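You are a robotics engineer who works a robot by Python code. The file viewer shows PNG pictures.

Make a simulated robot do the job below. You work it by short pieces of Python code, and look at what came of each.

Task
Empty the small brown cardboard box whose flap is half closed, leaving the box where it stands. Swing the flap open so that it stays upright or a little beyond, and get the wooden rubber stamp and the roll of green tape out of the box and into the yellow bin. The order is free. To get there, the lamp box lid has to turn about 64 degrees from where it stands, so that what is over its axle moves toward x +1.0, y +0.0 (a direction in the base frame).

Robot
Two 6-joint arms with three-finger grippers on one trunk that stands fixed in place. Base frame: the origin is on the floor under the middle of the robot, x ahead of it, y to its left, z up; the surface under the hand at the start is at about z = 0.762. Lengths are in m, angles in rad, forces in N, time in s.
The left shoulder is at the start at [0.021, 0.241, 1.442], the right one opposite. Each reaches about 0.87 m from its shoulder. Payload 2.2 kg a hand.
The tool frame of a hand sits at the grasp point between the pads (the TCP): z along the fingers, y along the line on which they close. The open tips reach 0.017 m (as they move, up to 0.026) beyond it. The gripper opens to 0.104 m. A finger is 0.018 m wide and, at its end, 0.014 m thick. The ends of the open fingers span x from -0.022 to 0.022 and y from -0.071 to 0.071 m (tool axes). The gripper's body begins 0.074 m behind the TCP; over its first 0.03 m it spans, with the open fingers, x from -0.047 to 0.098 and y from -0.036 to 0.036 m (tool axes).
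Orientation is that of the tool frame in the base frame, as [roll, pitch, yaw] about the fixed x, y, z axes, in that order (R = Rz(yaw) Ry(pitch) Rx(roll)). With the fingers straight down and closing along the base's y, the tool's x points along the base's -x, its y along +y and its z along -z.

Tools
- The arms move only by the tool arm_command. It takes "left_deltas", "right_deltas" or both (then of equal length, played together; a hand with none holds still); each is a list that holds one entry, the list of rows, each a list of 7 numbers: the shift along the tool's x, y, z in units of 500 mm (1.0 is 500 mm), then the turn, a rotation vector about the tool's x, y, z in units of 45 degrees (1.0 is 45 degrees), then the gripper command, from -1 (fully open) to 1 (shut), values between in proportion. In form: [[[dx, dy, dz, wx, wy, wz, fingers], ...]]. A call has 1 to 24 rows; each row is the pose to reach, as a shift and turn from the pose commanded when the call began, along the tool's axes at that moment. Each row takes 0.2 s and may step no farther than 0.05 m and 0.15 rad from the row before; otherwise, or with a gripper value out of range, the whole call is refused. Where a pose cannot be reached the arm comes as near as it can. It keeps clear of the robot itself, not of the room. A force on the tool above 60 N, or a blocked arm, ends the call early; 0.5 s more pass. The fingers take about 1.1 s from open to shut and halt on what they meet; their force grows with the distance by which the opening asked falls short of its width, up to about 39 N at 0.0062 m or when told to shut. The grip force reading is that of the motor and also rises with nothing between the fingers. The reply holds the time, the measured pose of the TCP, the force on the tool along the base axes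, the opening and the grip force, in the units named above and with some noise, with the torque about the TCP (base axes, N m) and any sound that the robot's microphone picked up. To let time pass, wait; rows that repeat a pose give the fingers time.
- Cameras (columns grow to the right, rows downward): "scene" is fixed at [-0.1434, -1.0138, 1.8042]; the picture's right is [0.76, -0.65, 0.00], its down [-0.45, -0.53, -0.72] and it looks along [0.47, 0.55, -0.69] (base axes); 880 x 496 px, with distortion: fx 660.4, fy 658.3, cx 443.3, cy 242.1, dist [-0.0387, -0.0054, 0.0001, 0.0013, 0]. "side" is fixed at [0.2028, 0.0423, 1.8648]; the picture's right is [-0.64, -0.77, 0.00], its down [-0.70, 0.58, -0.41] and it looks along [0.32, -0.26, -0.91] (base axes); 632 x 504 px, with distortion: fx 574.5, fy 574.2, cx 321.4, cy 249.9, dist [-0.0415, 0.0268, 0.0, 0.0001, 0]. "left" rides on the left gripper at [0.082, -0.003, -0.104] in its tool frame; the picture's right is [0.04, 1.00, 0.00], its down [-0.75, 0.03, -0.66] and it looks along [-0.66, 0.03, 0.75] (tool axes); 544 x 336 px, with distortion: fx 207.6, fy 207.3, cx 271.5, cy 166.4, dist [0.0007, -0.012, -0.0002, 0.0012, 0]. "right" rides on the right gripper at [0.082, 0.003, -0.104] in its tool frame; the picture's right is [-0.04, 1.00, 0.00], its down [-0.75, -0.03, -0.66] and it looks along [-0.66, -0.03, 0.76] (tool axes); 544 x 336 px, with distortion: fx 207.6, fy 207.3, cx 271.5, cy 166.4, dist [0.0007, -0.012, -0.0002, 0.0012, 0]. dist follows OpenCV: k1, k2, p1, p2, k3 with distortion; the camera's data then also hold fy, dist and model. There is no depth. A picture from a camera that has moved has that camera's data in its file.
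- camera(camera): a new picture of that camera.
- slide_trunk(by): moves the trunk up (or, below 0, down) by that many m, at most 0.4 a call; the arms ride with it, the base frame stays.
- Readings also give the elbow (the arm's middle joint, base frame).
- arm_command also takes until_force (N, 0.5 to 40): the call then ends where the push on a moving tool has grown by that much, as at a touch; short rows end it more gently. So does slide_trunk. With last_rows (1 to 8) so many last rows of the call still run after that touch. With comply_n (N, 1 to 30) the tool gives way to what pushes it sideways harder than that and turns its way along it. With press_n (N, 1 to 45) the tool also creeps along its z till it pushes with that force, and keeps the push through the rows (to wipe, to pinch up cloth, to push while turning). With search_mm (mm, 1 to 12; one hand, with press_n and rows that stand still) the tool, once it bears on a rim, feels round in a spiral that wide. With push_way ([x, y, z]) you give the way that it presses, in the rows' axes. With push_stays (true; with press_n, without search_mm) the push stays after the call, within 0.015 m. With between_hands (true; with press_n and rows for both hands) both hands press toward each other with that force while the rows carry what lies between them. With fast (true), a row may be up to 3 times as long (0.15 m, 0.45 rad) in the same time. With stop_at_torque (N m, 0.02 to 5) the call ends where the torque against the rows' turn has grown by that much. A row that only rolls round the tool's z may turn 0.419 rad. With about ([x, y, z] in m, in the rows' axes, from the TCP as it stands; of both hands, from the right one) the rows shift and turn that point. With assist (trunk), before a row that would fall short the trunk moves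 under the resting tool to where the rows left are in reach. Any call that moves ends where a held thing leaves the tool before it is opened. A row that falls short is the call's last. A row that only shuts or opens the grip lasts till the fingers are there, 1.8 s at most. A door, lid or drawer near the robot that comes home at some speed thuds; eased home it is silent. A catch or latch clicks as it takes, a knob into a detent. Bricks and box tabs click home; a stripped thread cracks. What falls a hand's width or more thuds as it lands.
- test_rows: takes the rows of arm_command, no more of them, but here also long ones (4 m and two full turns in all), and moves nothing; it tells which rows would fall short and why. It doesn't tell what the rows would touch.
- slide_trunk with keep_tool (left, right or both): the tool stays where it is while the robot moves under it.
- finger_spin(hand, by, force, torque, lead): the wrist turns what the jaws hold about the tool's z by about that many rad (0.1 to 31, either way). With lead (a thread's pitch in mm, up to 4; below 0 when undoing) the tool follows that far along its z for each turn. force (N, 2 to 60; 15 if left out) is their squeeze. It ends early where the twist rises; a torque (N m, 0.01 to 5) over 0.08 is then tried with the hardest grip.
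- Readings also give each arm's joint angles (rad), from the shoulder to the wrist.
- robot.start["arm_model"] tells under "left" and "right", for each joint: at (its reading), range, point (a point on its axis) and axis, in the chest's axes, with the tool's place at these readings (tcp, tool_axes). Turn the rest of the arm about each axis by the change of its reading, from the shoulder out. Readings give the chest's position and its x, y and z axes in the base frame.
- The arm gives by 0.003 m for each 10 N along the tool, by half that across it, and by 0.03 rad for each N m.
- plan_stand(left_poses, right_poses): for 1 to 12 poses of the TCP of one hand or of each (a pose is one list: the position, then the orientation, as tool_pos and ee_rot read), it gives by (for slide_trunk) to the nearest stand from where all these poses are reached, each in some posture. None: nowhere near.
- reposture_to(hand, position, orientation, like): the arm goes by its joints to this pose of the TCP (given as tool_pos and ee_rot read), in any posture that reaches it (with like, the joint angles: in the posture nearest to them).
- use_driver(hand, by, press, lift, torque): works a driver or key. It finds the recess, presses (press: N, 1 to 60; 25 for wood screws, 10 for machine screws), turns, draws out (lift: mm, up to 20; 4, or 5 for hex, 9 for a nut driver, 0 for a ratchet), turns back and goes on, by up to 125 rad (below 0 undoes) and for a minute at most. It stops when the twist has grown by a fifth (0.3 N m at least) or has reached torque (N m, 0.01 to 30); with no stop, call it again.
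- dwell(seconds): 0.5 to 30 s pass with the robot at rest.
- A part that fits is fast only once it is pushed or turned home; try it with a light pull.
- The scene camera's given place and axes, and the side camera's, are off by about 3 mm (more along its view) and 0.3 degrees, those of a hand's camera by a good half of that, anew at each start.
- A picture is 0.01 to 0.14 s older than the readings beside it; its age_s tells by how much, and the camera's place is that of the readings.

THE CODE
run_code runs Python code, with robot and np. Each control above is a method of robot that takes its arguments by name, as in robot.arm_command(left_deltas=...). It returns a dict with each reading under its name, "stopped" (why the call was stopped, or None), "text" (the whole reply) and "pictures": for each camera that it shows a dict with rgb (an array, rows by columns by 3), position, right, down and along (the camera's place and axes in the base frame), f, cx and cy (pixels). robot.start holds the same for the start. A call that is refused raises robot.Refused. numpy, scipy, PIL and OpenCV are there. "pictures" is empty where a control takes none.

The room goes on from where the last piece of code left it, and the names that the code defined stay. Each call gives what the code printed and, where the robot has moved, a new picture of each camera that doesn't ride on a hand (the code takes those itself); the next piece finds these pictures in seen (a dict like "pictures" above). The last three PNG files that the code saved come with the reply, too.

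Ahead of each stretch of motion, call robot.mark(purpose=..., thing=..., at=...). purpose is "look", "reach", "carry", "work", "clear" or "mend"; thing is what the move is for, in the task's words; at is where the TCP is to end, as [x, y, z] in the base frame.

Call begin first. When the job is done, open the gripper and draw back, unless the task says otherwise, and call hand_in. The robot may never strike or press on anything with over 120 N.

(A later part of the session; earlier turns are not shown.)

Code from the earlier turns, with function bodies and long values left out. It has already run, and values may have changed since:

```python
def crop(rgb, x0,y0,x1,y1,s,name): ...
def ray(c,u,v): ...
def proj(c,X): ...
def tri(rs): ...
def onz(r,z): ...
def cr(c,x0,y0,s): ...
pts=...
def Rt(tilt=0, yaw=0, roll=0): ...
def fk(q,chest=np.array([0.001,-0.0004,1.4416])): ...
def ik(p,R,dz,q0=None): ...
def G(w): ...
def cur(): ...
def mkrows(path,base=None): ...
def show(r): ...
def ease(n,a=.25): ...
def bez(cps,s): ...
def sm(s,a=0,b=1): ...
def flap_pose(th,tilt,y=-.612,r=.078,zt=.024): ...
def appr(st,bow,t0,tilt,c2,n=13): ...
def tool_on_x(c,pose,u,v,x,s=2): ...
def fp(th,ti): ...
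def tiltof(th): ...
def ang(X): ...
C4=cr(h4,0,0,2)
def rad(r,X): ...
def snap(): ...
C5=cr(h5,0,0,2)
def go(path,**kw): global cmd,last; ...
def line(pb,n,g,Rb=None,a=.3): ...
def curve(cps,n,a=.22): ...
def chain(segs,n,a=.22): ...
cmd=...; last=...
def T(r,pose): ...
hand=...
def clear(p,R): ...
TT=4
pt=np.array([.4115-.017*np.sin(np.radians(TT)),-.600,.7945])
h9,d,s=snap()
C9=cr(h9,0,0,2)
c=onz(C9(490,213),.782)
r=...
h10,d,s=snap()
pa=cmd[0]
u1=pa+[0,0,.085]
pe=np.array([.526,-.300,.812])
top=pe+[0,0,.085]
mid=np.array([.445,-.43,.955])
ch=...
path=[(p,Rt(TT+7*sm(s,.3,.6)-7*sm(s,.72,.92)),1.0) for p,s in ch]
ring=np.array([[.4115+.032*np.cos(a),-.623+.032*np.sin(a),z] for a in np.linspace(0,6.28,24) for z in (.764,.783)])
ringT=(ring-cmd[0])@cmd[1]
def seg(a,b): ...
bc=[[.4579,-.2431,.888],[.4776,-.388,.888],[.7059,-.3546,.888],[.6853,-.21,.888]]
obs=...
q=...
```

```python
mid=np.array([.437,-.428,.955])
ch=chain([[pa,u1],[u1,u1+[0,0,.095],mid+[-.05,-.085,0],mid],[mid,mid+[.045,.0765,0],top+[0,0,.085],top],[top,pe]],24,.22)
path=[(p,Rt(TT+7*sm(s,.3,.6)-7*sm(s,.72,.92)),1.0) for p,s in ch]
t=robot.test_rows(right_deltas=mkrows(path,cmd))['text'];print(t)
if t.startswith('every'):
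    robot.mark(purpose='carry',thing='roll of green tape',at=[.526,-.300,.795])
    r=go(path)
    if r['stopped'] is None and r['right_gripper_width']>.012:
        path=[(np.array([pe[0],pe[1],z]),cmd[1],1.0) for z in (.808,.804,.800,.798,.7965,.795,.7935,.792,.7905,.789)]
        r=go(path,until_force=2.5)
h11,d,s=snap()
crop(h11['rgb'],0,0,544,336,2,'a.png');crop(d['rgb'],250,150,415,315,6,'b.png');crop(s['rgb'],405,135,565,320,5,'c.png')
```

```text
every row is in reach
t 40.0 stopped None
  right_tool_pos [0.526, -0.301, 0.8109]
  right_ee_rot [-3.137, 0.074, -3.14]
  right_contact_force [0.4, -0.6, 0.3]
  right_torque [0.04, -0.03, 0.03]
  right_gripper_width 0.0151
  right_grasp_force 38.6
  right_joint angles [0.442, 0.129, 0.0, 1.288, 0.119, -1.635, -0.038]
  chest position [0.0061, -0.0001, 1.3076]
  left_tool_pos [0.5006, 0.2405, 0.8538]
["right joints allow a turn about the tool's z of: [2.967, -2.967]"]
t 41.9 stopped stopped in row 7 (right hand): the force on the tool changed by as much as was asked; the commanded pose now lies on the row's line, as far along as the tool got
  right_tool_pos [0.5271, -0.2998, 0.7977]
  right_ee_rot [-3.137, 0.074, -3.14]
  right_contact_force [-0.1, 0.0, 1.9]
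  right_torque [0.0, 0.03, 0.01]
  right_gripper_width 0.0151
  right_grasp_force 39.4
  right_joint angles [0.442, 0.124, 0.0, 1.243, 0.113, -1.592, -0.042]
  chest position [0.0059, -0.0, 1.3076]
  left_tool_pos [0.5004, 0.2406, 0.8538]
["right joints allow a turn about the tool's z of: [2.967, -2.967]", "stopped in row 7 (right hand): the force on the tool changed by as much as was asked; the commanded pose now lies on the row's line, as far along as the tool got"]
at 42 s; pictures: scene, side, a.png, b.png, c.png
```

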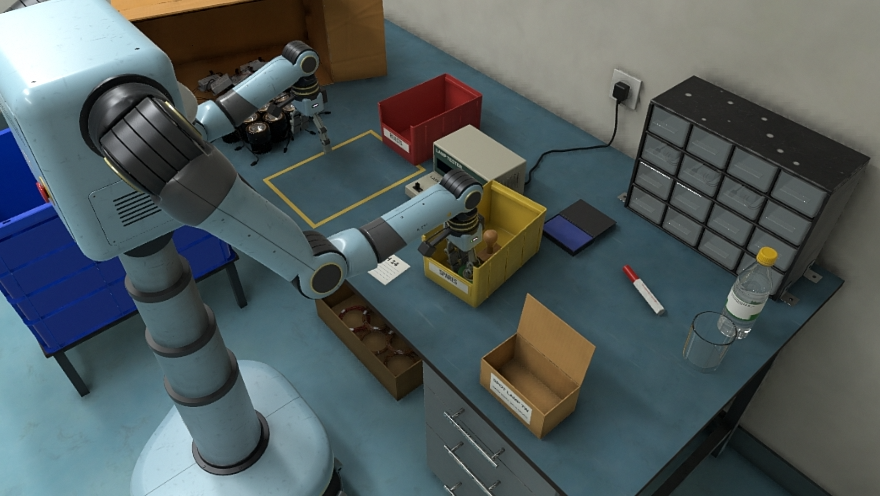

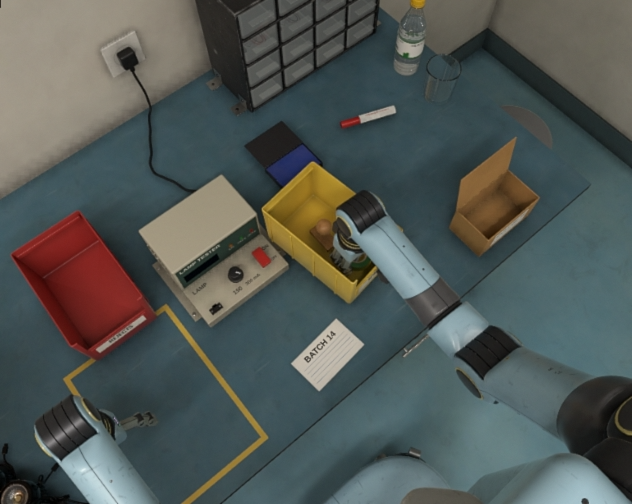

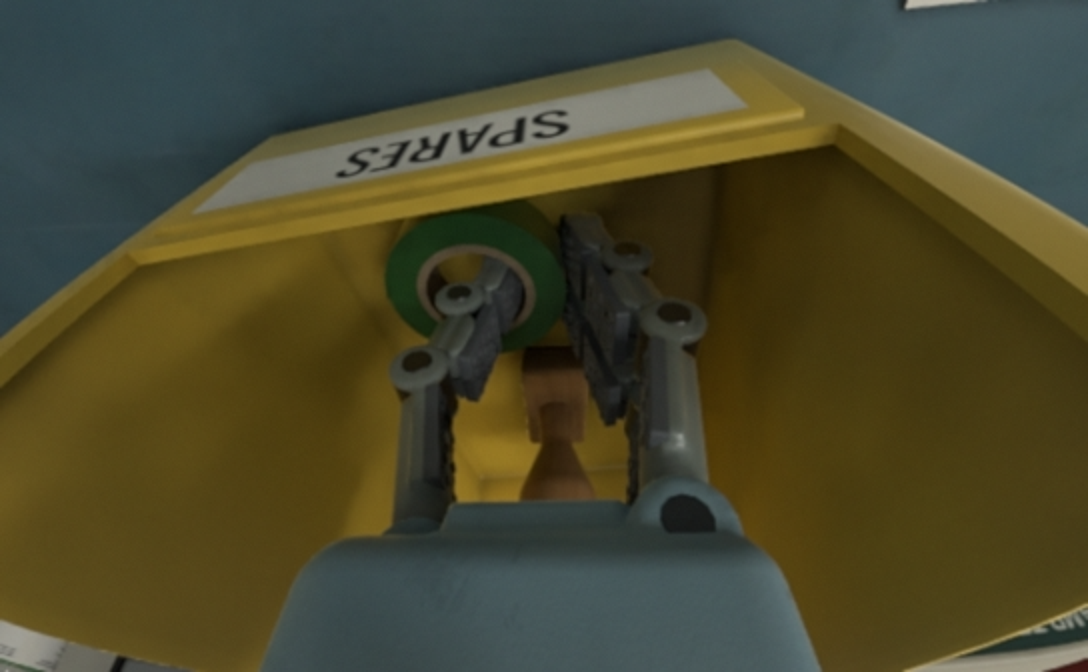

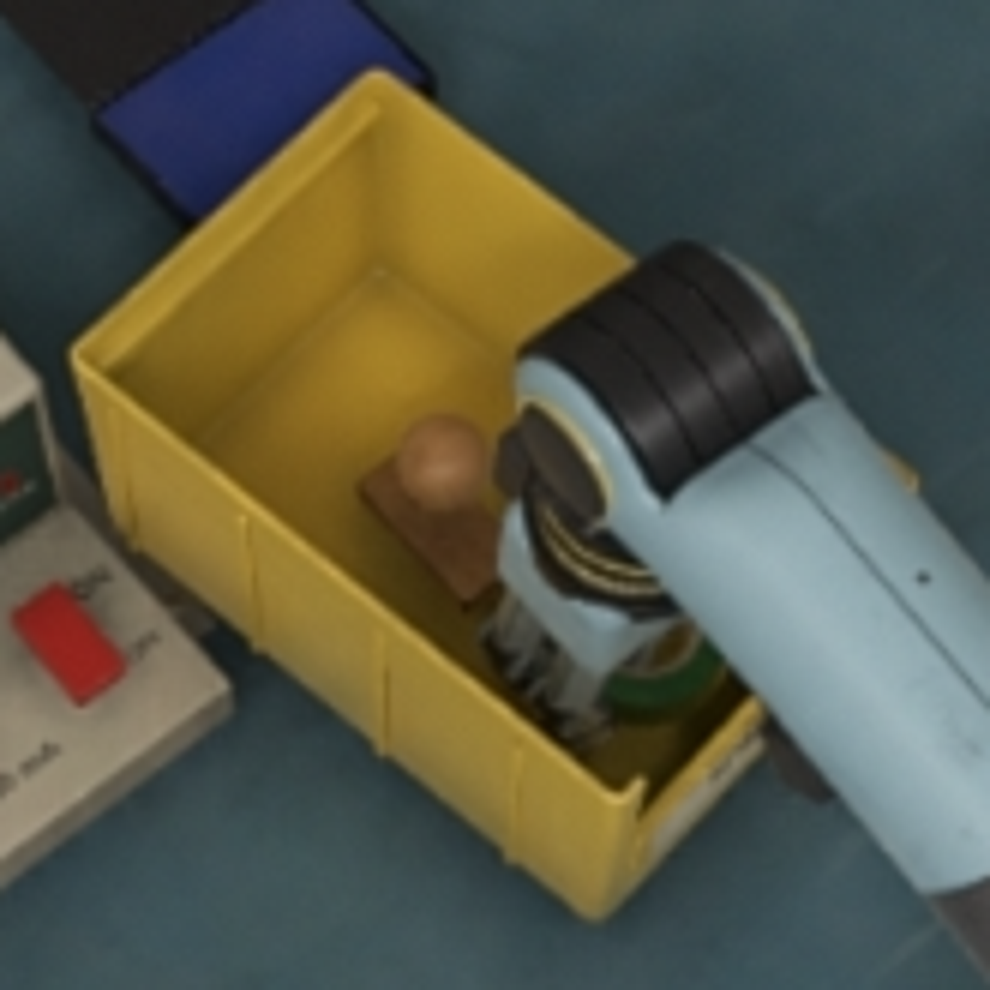

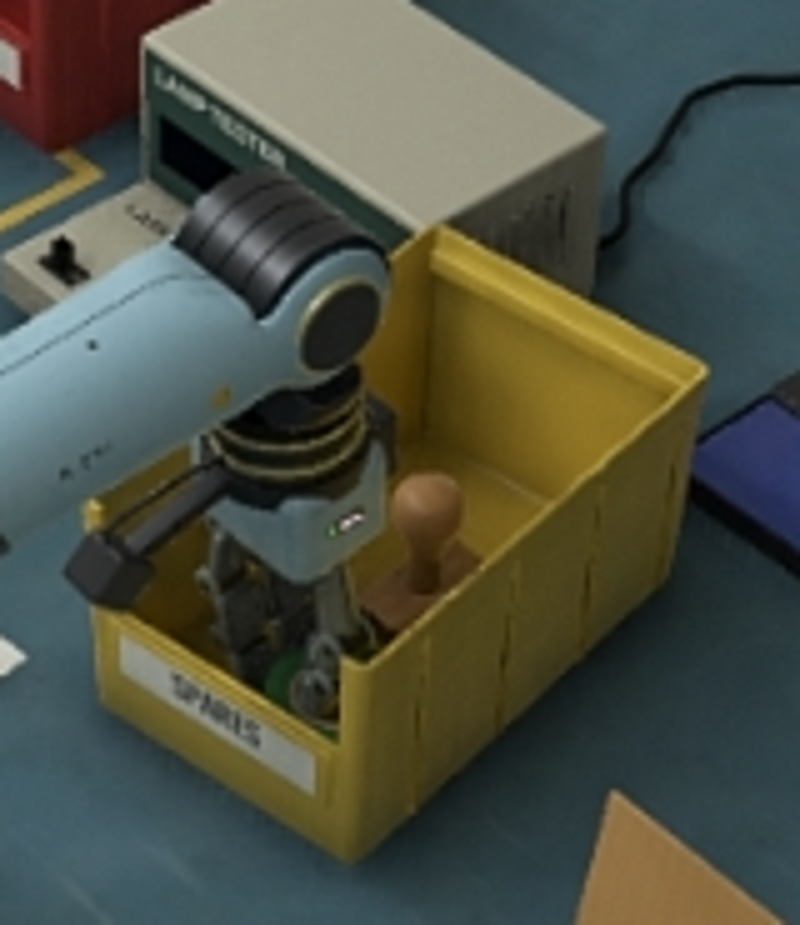

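```python
pa=cmd[0];u1=pa+[0,0,.07];pz=np.array([.485,-.305,1.0])
ch=chain([[pa,u1],[u1,u1+[0,0,.08],pz]],12,.3)
path=[(p,Rt(TT+15*sm(s,.35,1)),G(.030) if s<.6 else -1.0) for p,s in ch]
t=robot.test_rows(right_deltas=mkrows(path,cmd))['text'];print(t)
if t.startswith('every'):
    robot.mark(purpose='clear',thing='roll of green tape',at=[float(x) for x in pz])
    r=go([(cmd[0],cmd[1],G(.030))])
    if r['right_gripper_width']>.026: r=go(path)
h12,d,s=snap()
crop(h12['rgb'],0,0,544,336,2,'a.png');crop(d['rgb'],435,130,565,270,7,'b.png');crop(s['rgb'],410,170,610,450,4,'c.png')
```

```text
every row is in reach
t 42.5 stopped None
  right_tool_pos [0.5261, -0.3, 0.796]
  right_ee_rot [-3.137, 0.074, -3.14]
  right_contact_force [-1.2, -0.3, 0.1]
  right_torque [0.01, -0.02, -0.01]
  right_gripper_width 0.0301
  right_grasp_force 0.1
  right_joint angles [0.44, 0.124, 0.0, 1.243, 0.115, -1.592, -0.042]
  chest position [0.0062, -0.0001, 1.3076]
  left_tool_pos [0.5002, 0.2408, 0.8527]
["right joints allow a turn about the tool's z of: [2.967, -2.967]"]
t 45.4 stopped None
  right_tool_pos [0.4842, -0.3065, 0.9991]
  right_ee_rot [3.141, 0.325, 3.137]
  right_contact_force [0.1, 0.3, -0.6]
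  right_torque [-0.01, -0.08, -0.01]
  right_gripper_width 0.1041
  right_grasp_force 0.0
  right_joint angles [0.363, 0.272, 0.0, 1.995, 0.298, -1.995, 0.126]
  chest position [0.0061, -0.0, 1.3076]
  left_tool_pos [0.5002, 0.2409, 0.8528]
["right joints allow a turn about the tool's z of: [2.793, -3.142]"]
at 45 s; pictures: scene, side, a.png, b.png, c.png
```

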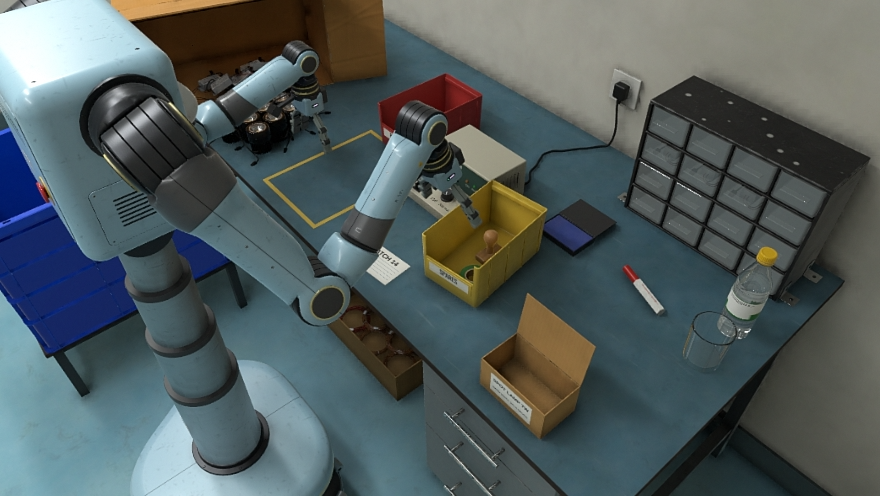

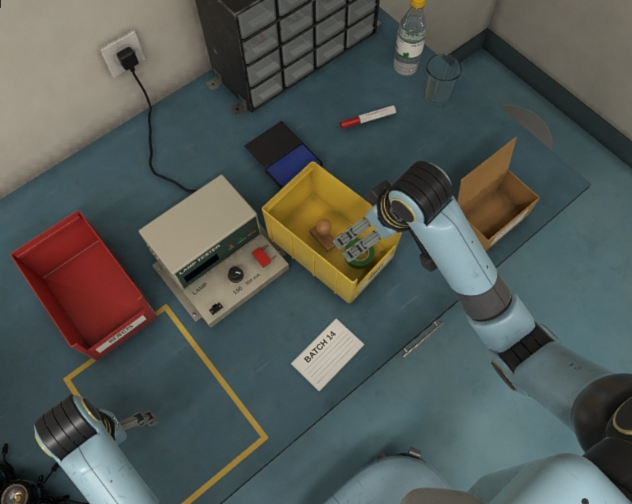

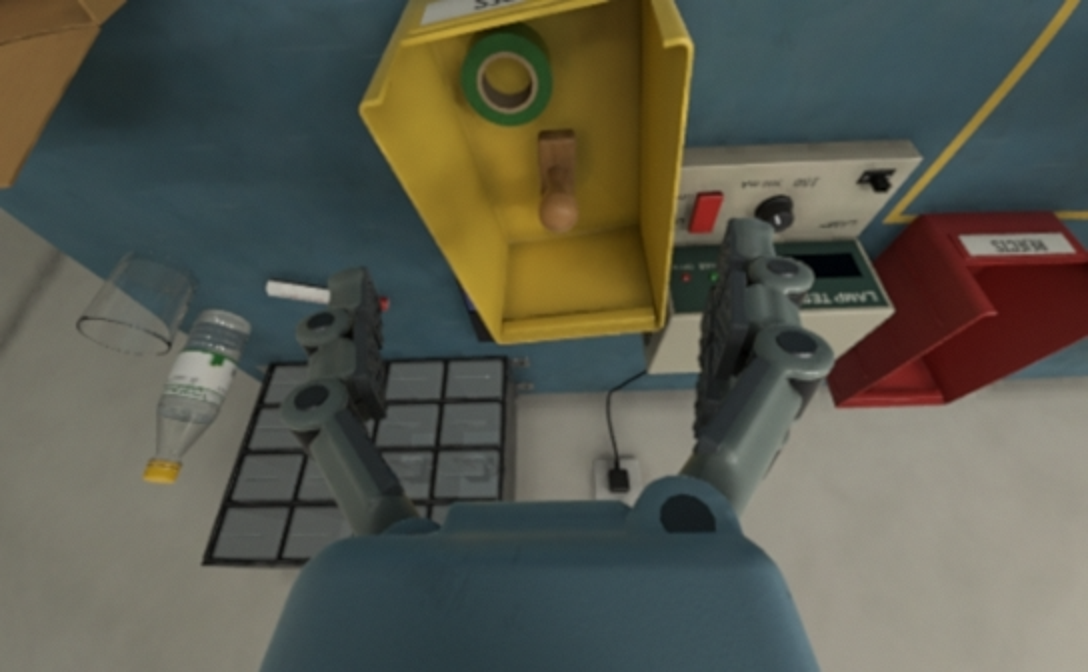

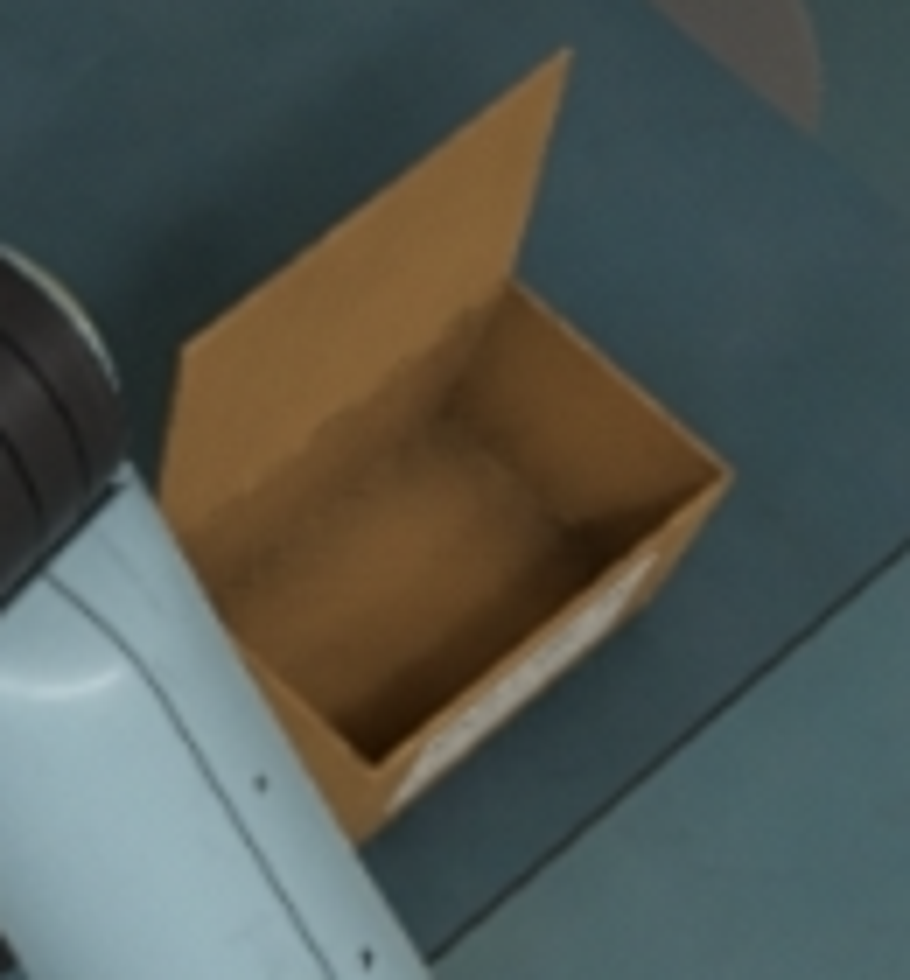

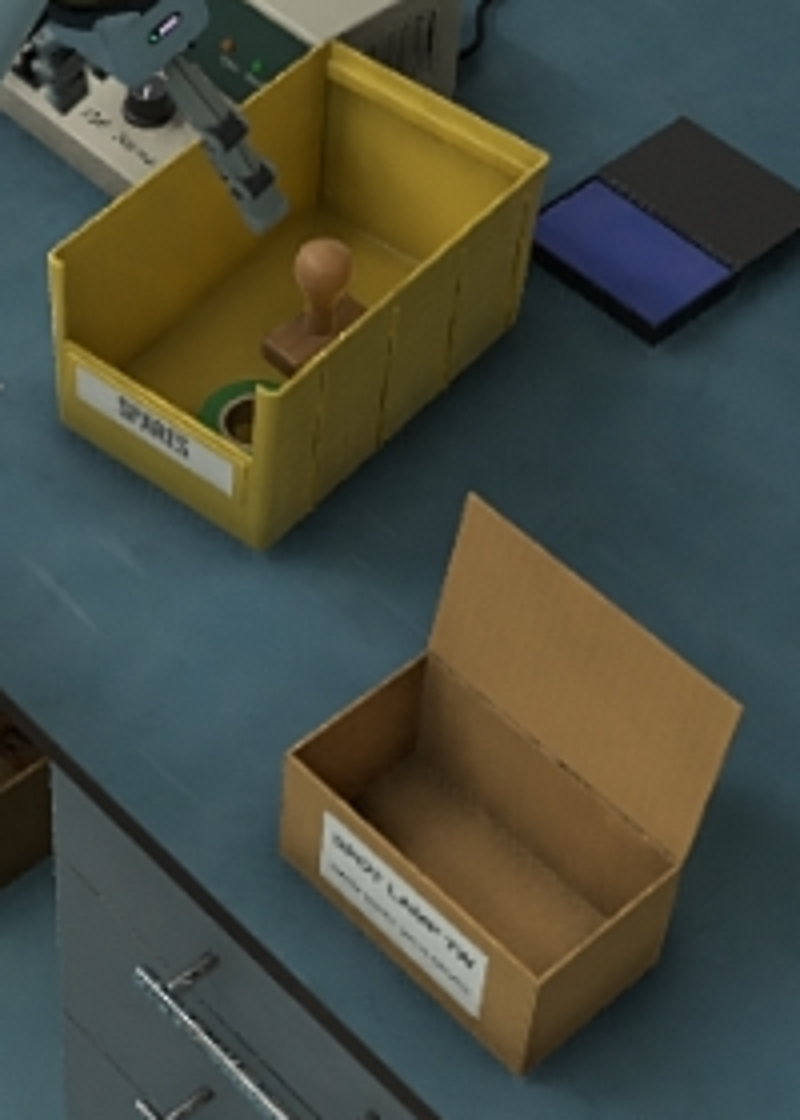

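```python
S5=cr(s,410,170,4);D5=cr(d,435,130,7)
for a,b in (((471,491),(183,350)),((743,709),(569,45))):
    X,e=tri([S5(*a),D5(*b)]);print(X,e,ang(X))
print('start',ang(tri(pts['tip+'][:2])[0]),ang(tri(pts['tip-'][:2])[0]))
print(tri([S5(287,753),D5(375,770)])[0],tri([S5(538,981),D5(733,473)])[0])
```

```text
[ 0.4695 -0.5219  0.9374] [0.0009, 0.0009] (np.float64(99.80198531635673), np.float64(0.09681287344520574))
[ 0.4694 -0.6771  0.9368] [0.0002, 0.0002] (np.float64(99.78420712854617), np.float64(0.0962235082350453))
start (np.float64(33.1345959077805), np.float64(0.09657642173673905)) (np.float64(33.583663648168105), np.float64(0.09695517841149055))
[ 0.3646 -0.5232  0.8401] [ 0.364  -0.6757  0.84  ]
at 45 s; pictures: none, as the robot has not moved
```

Request:
hand_in()

```text
Handed in.
```

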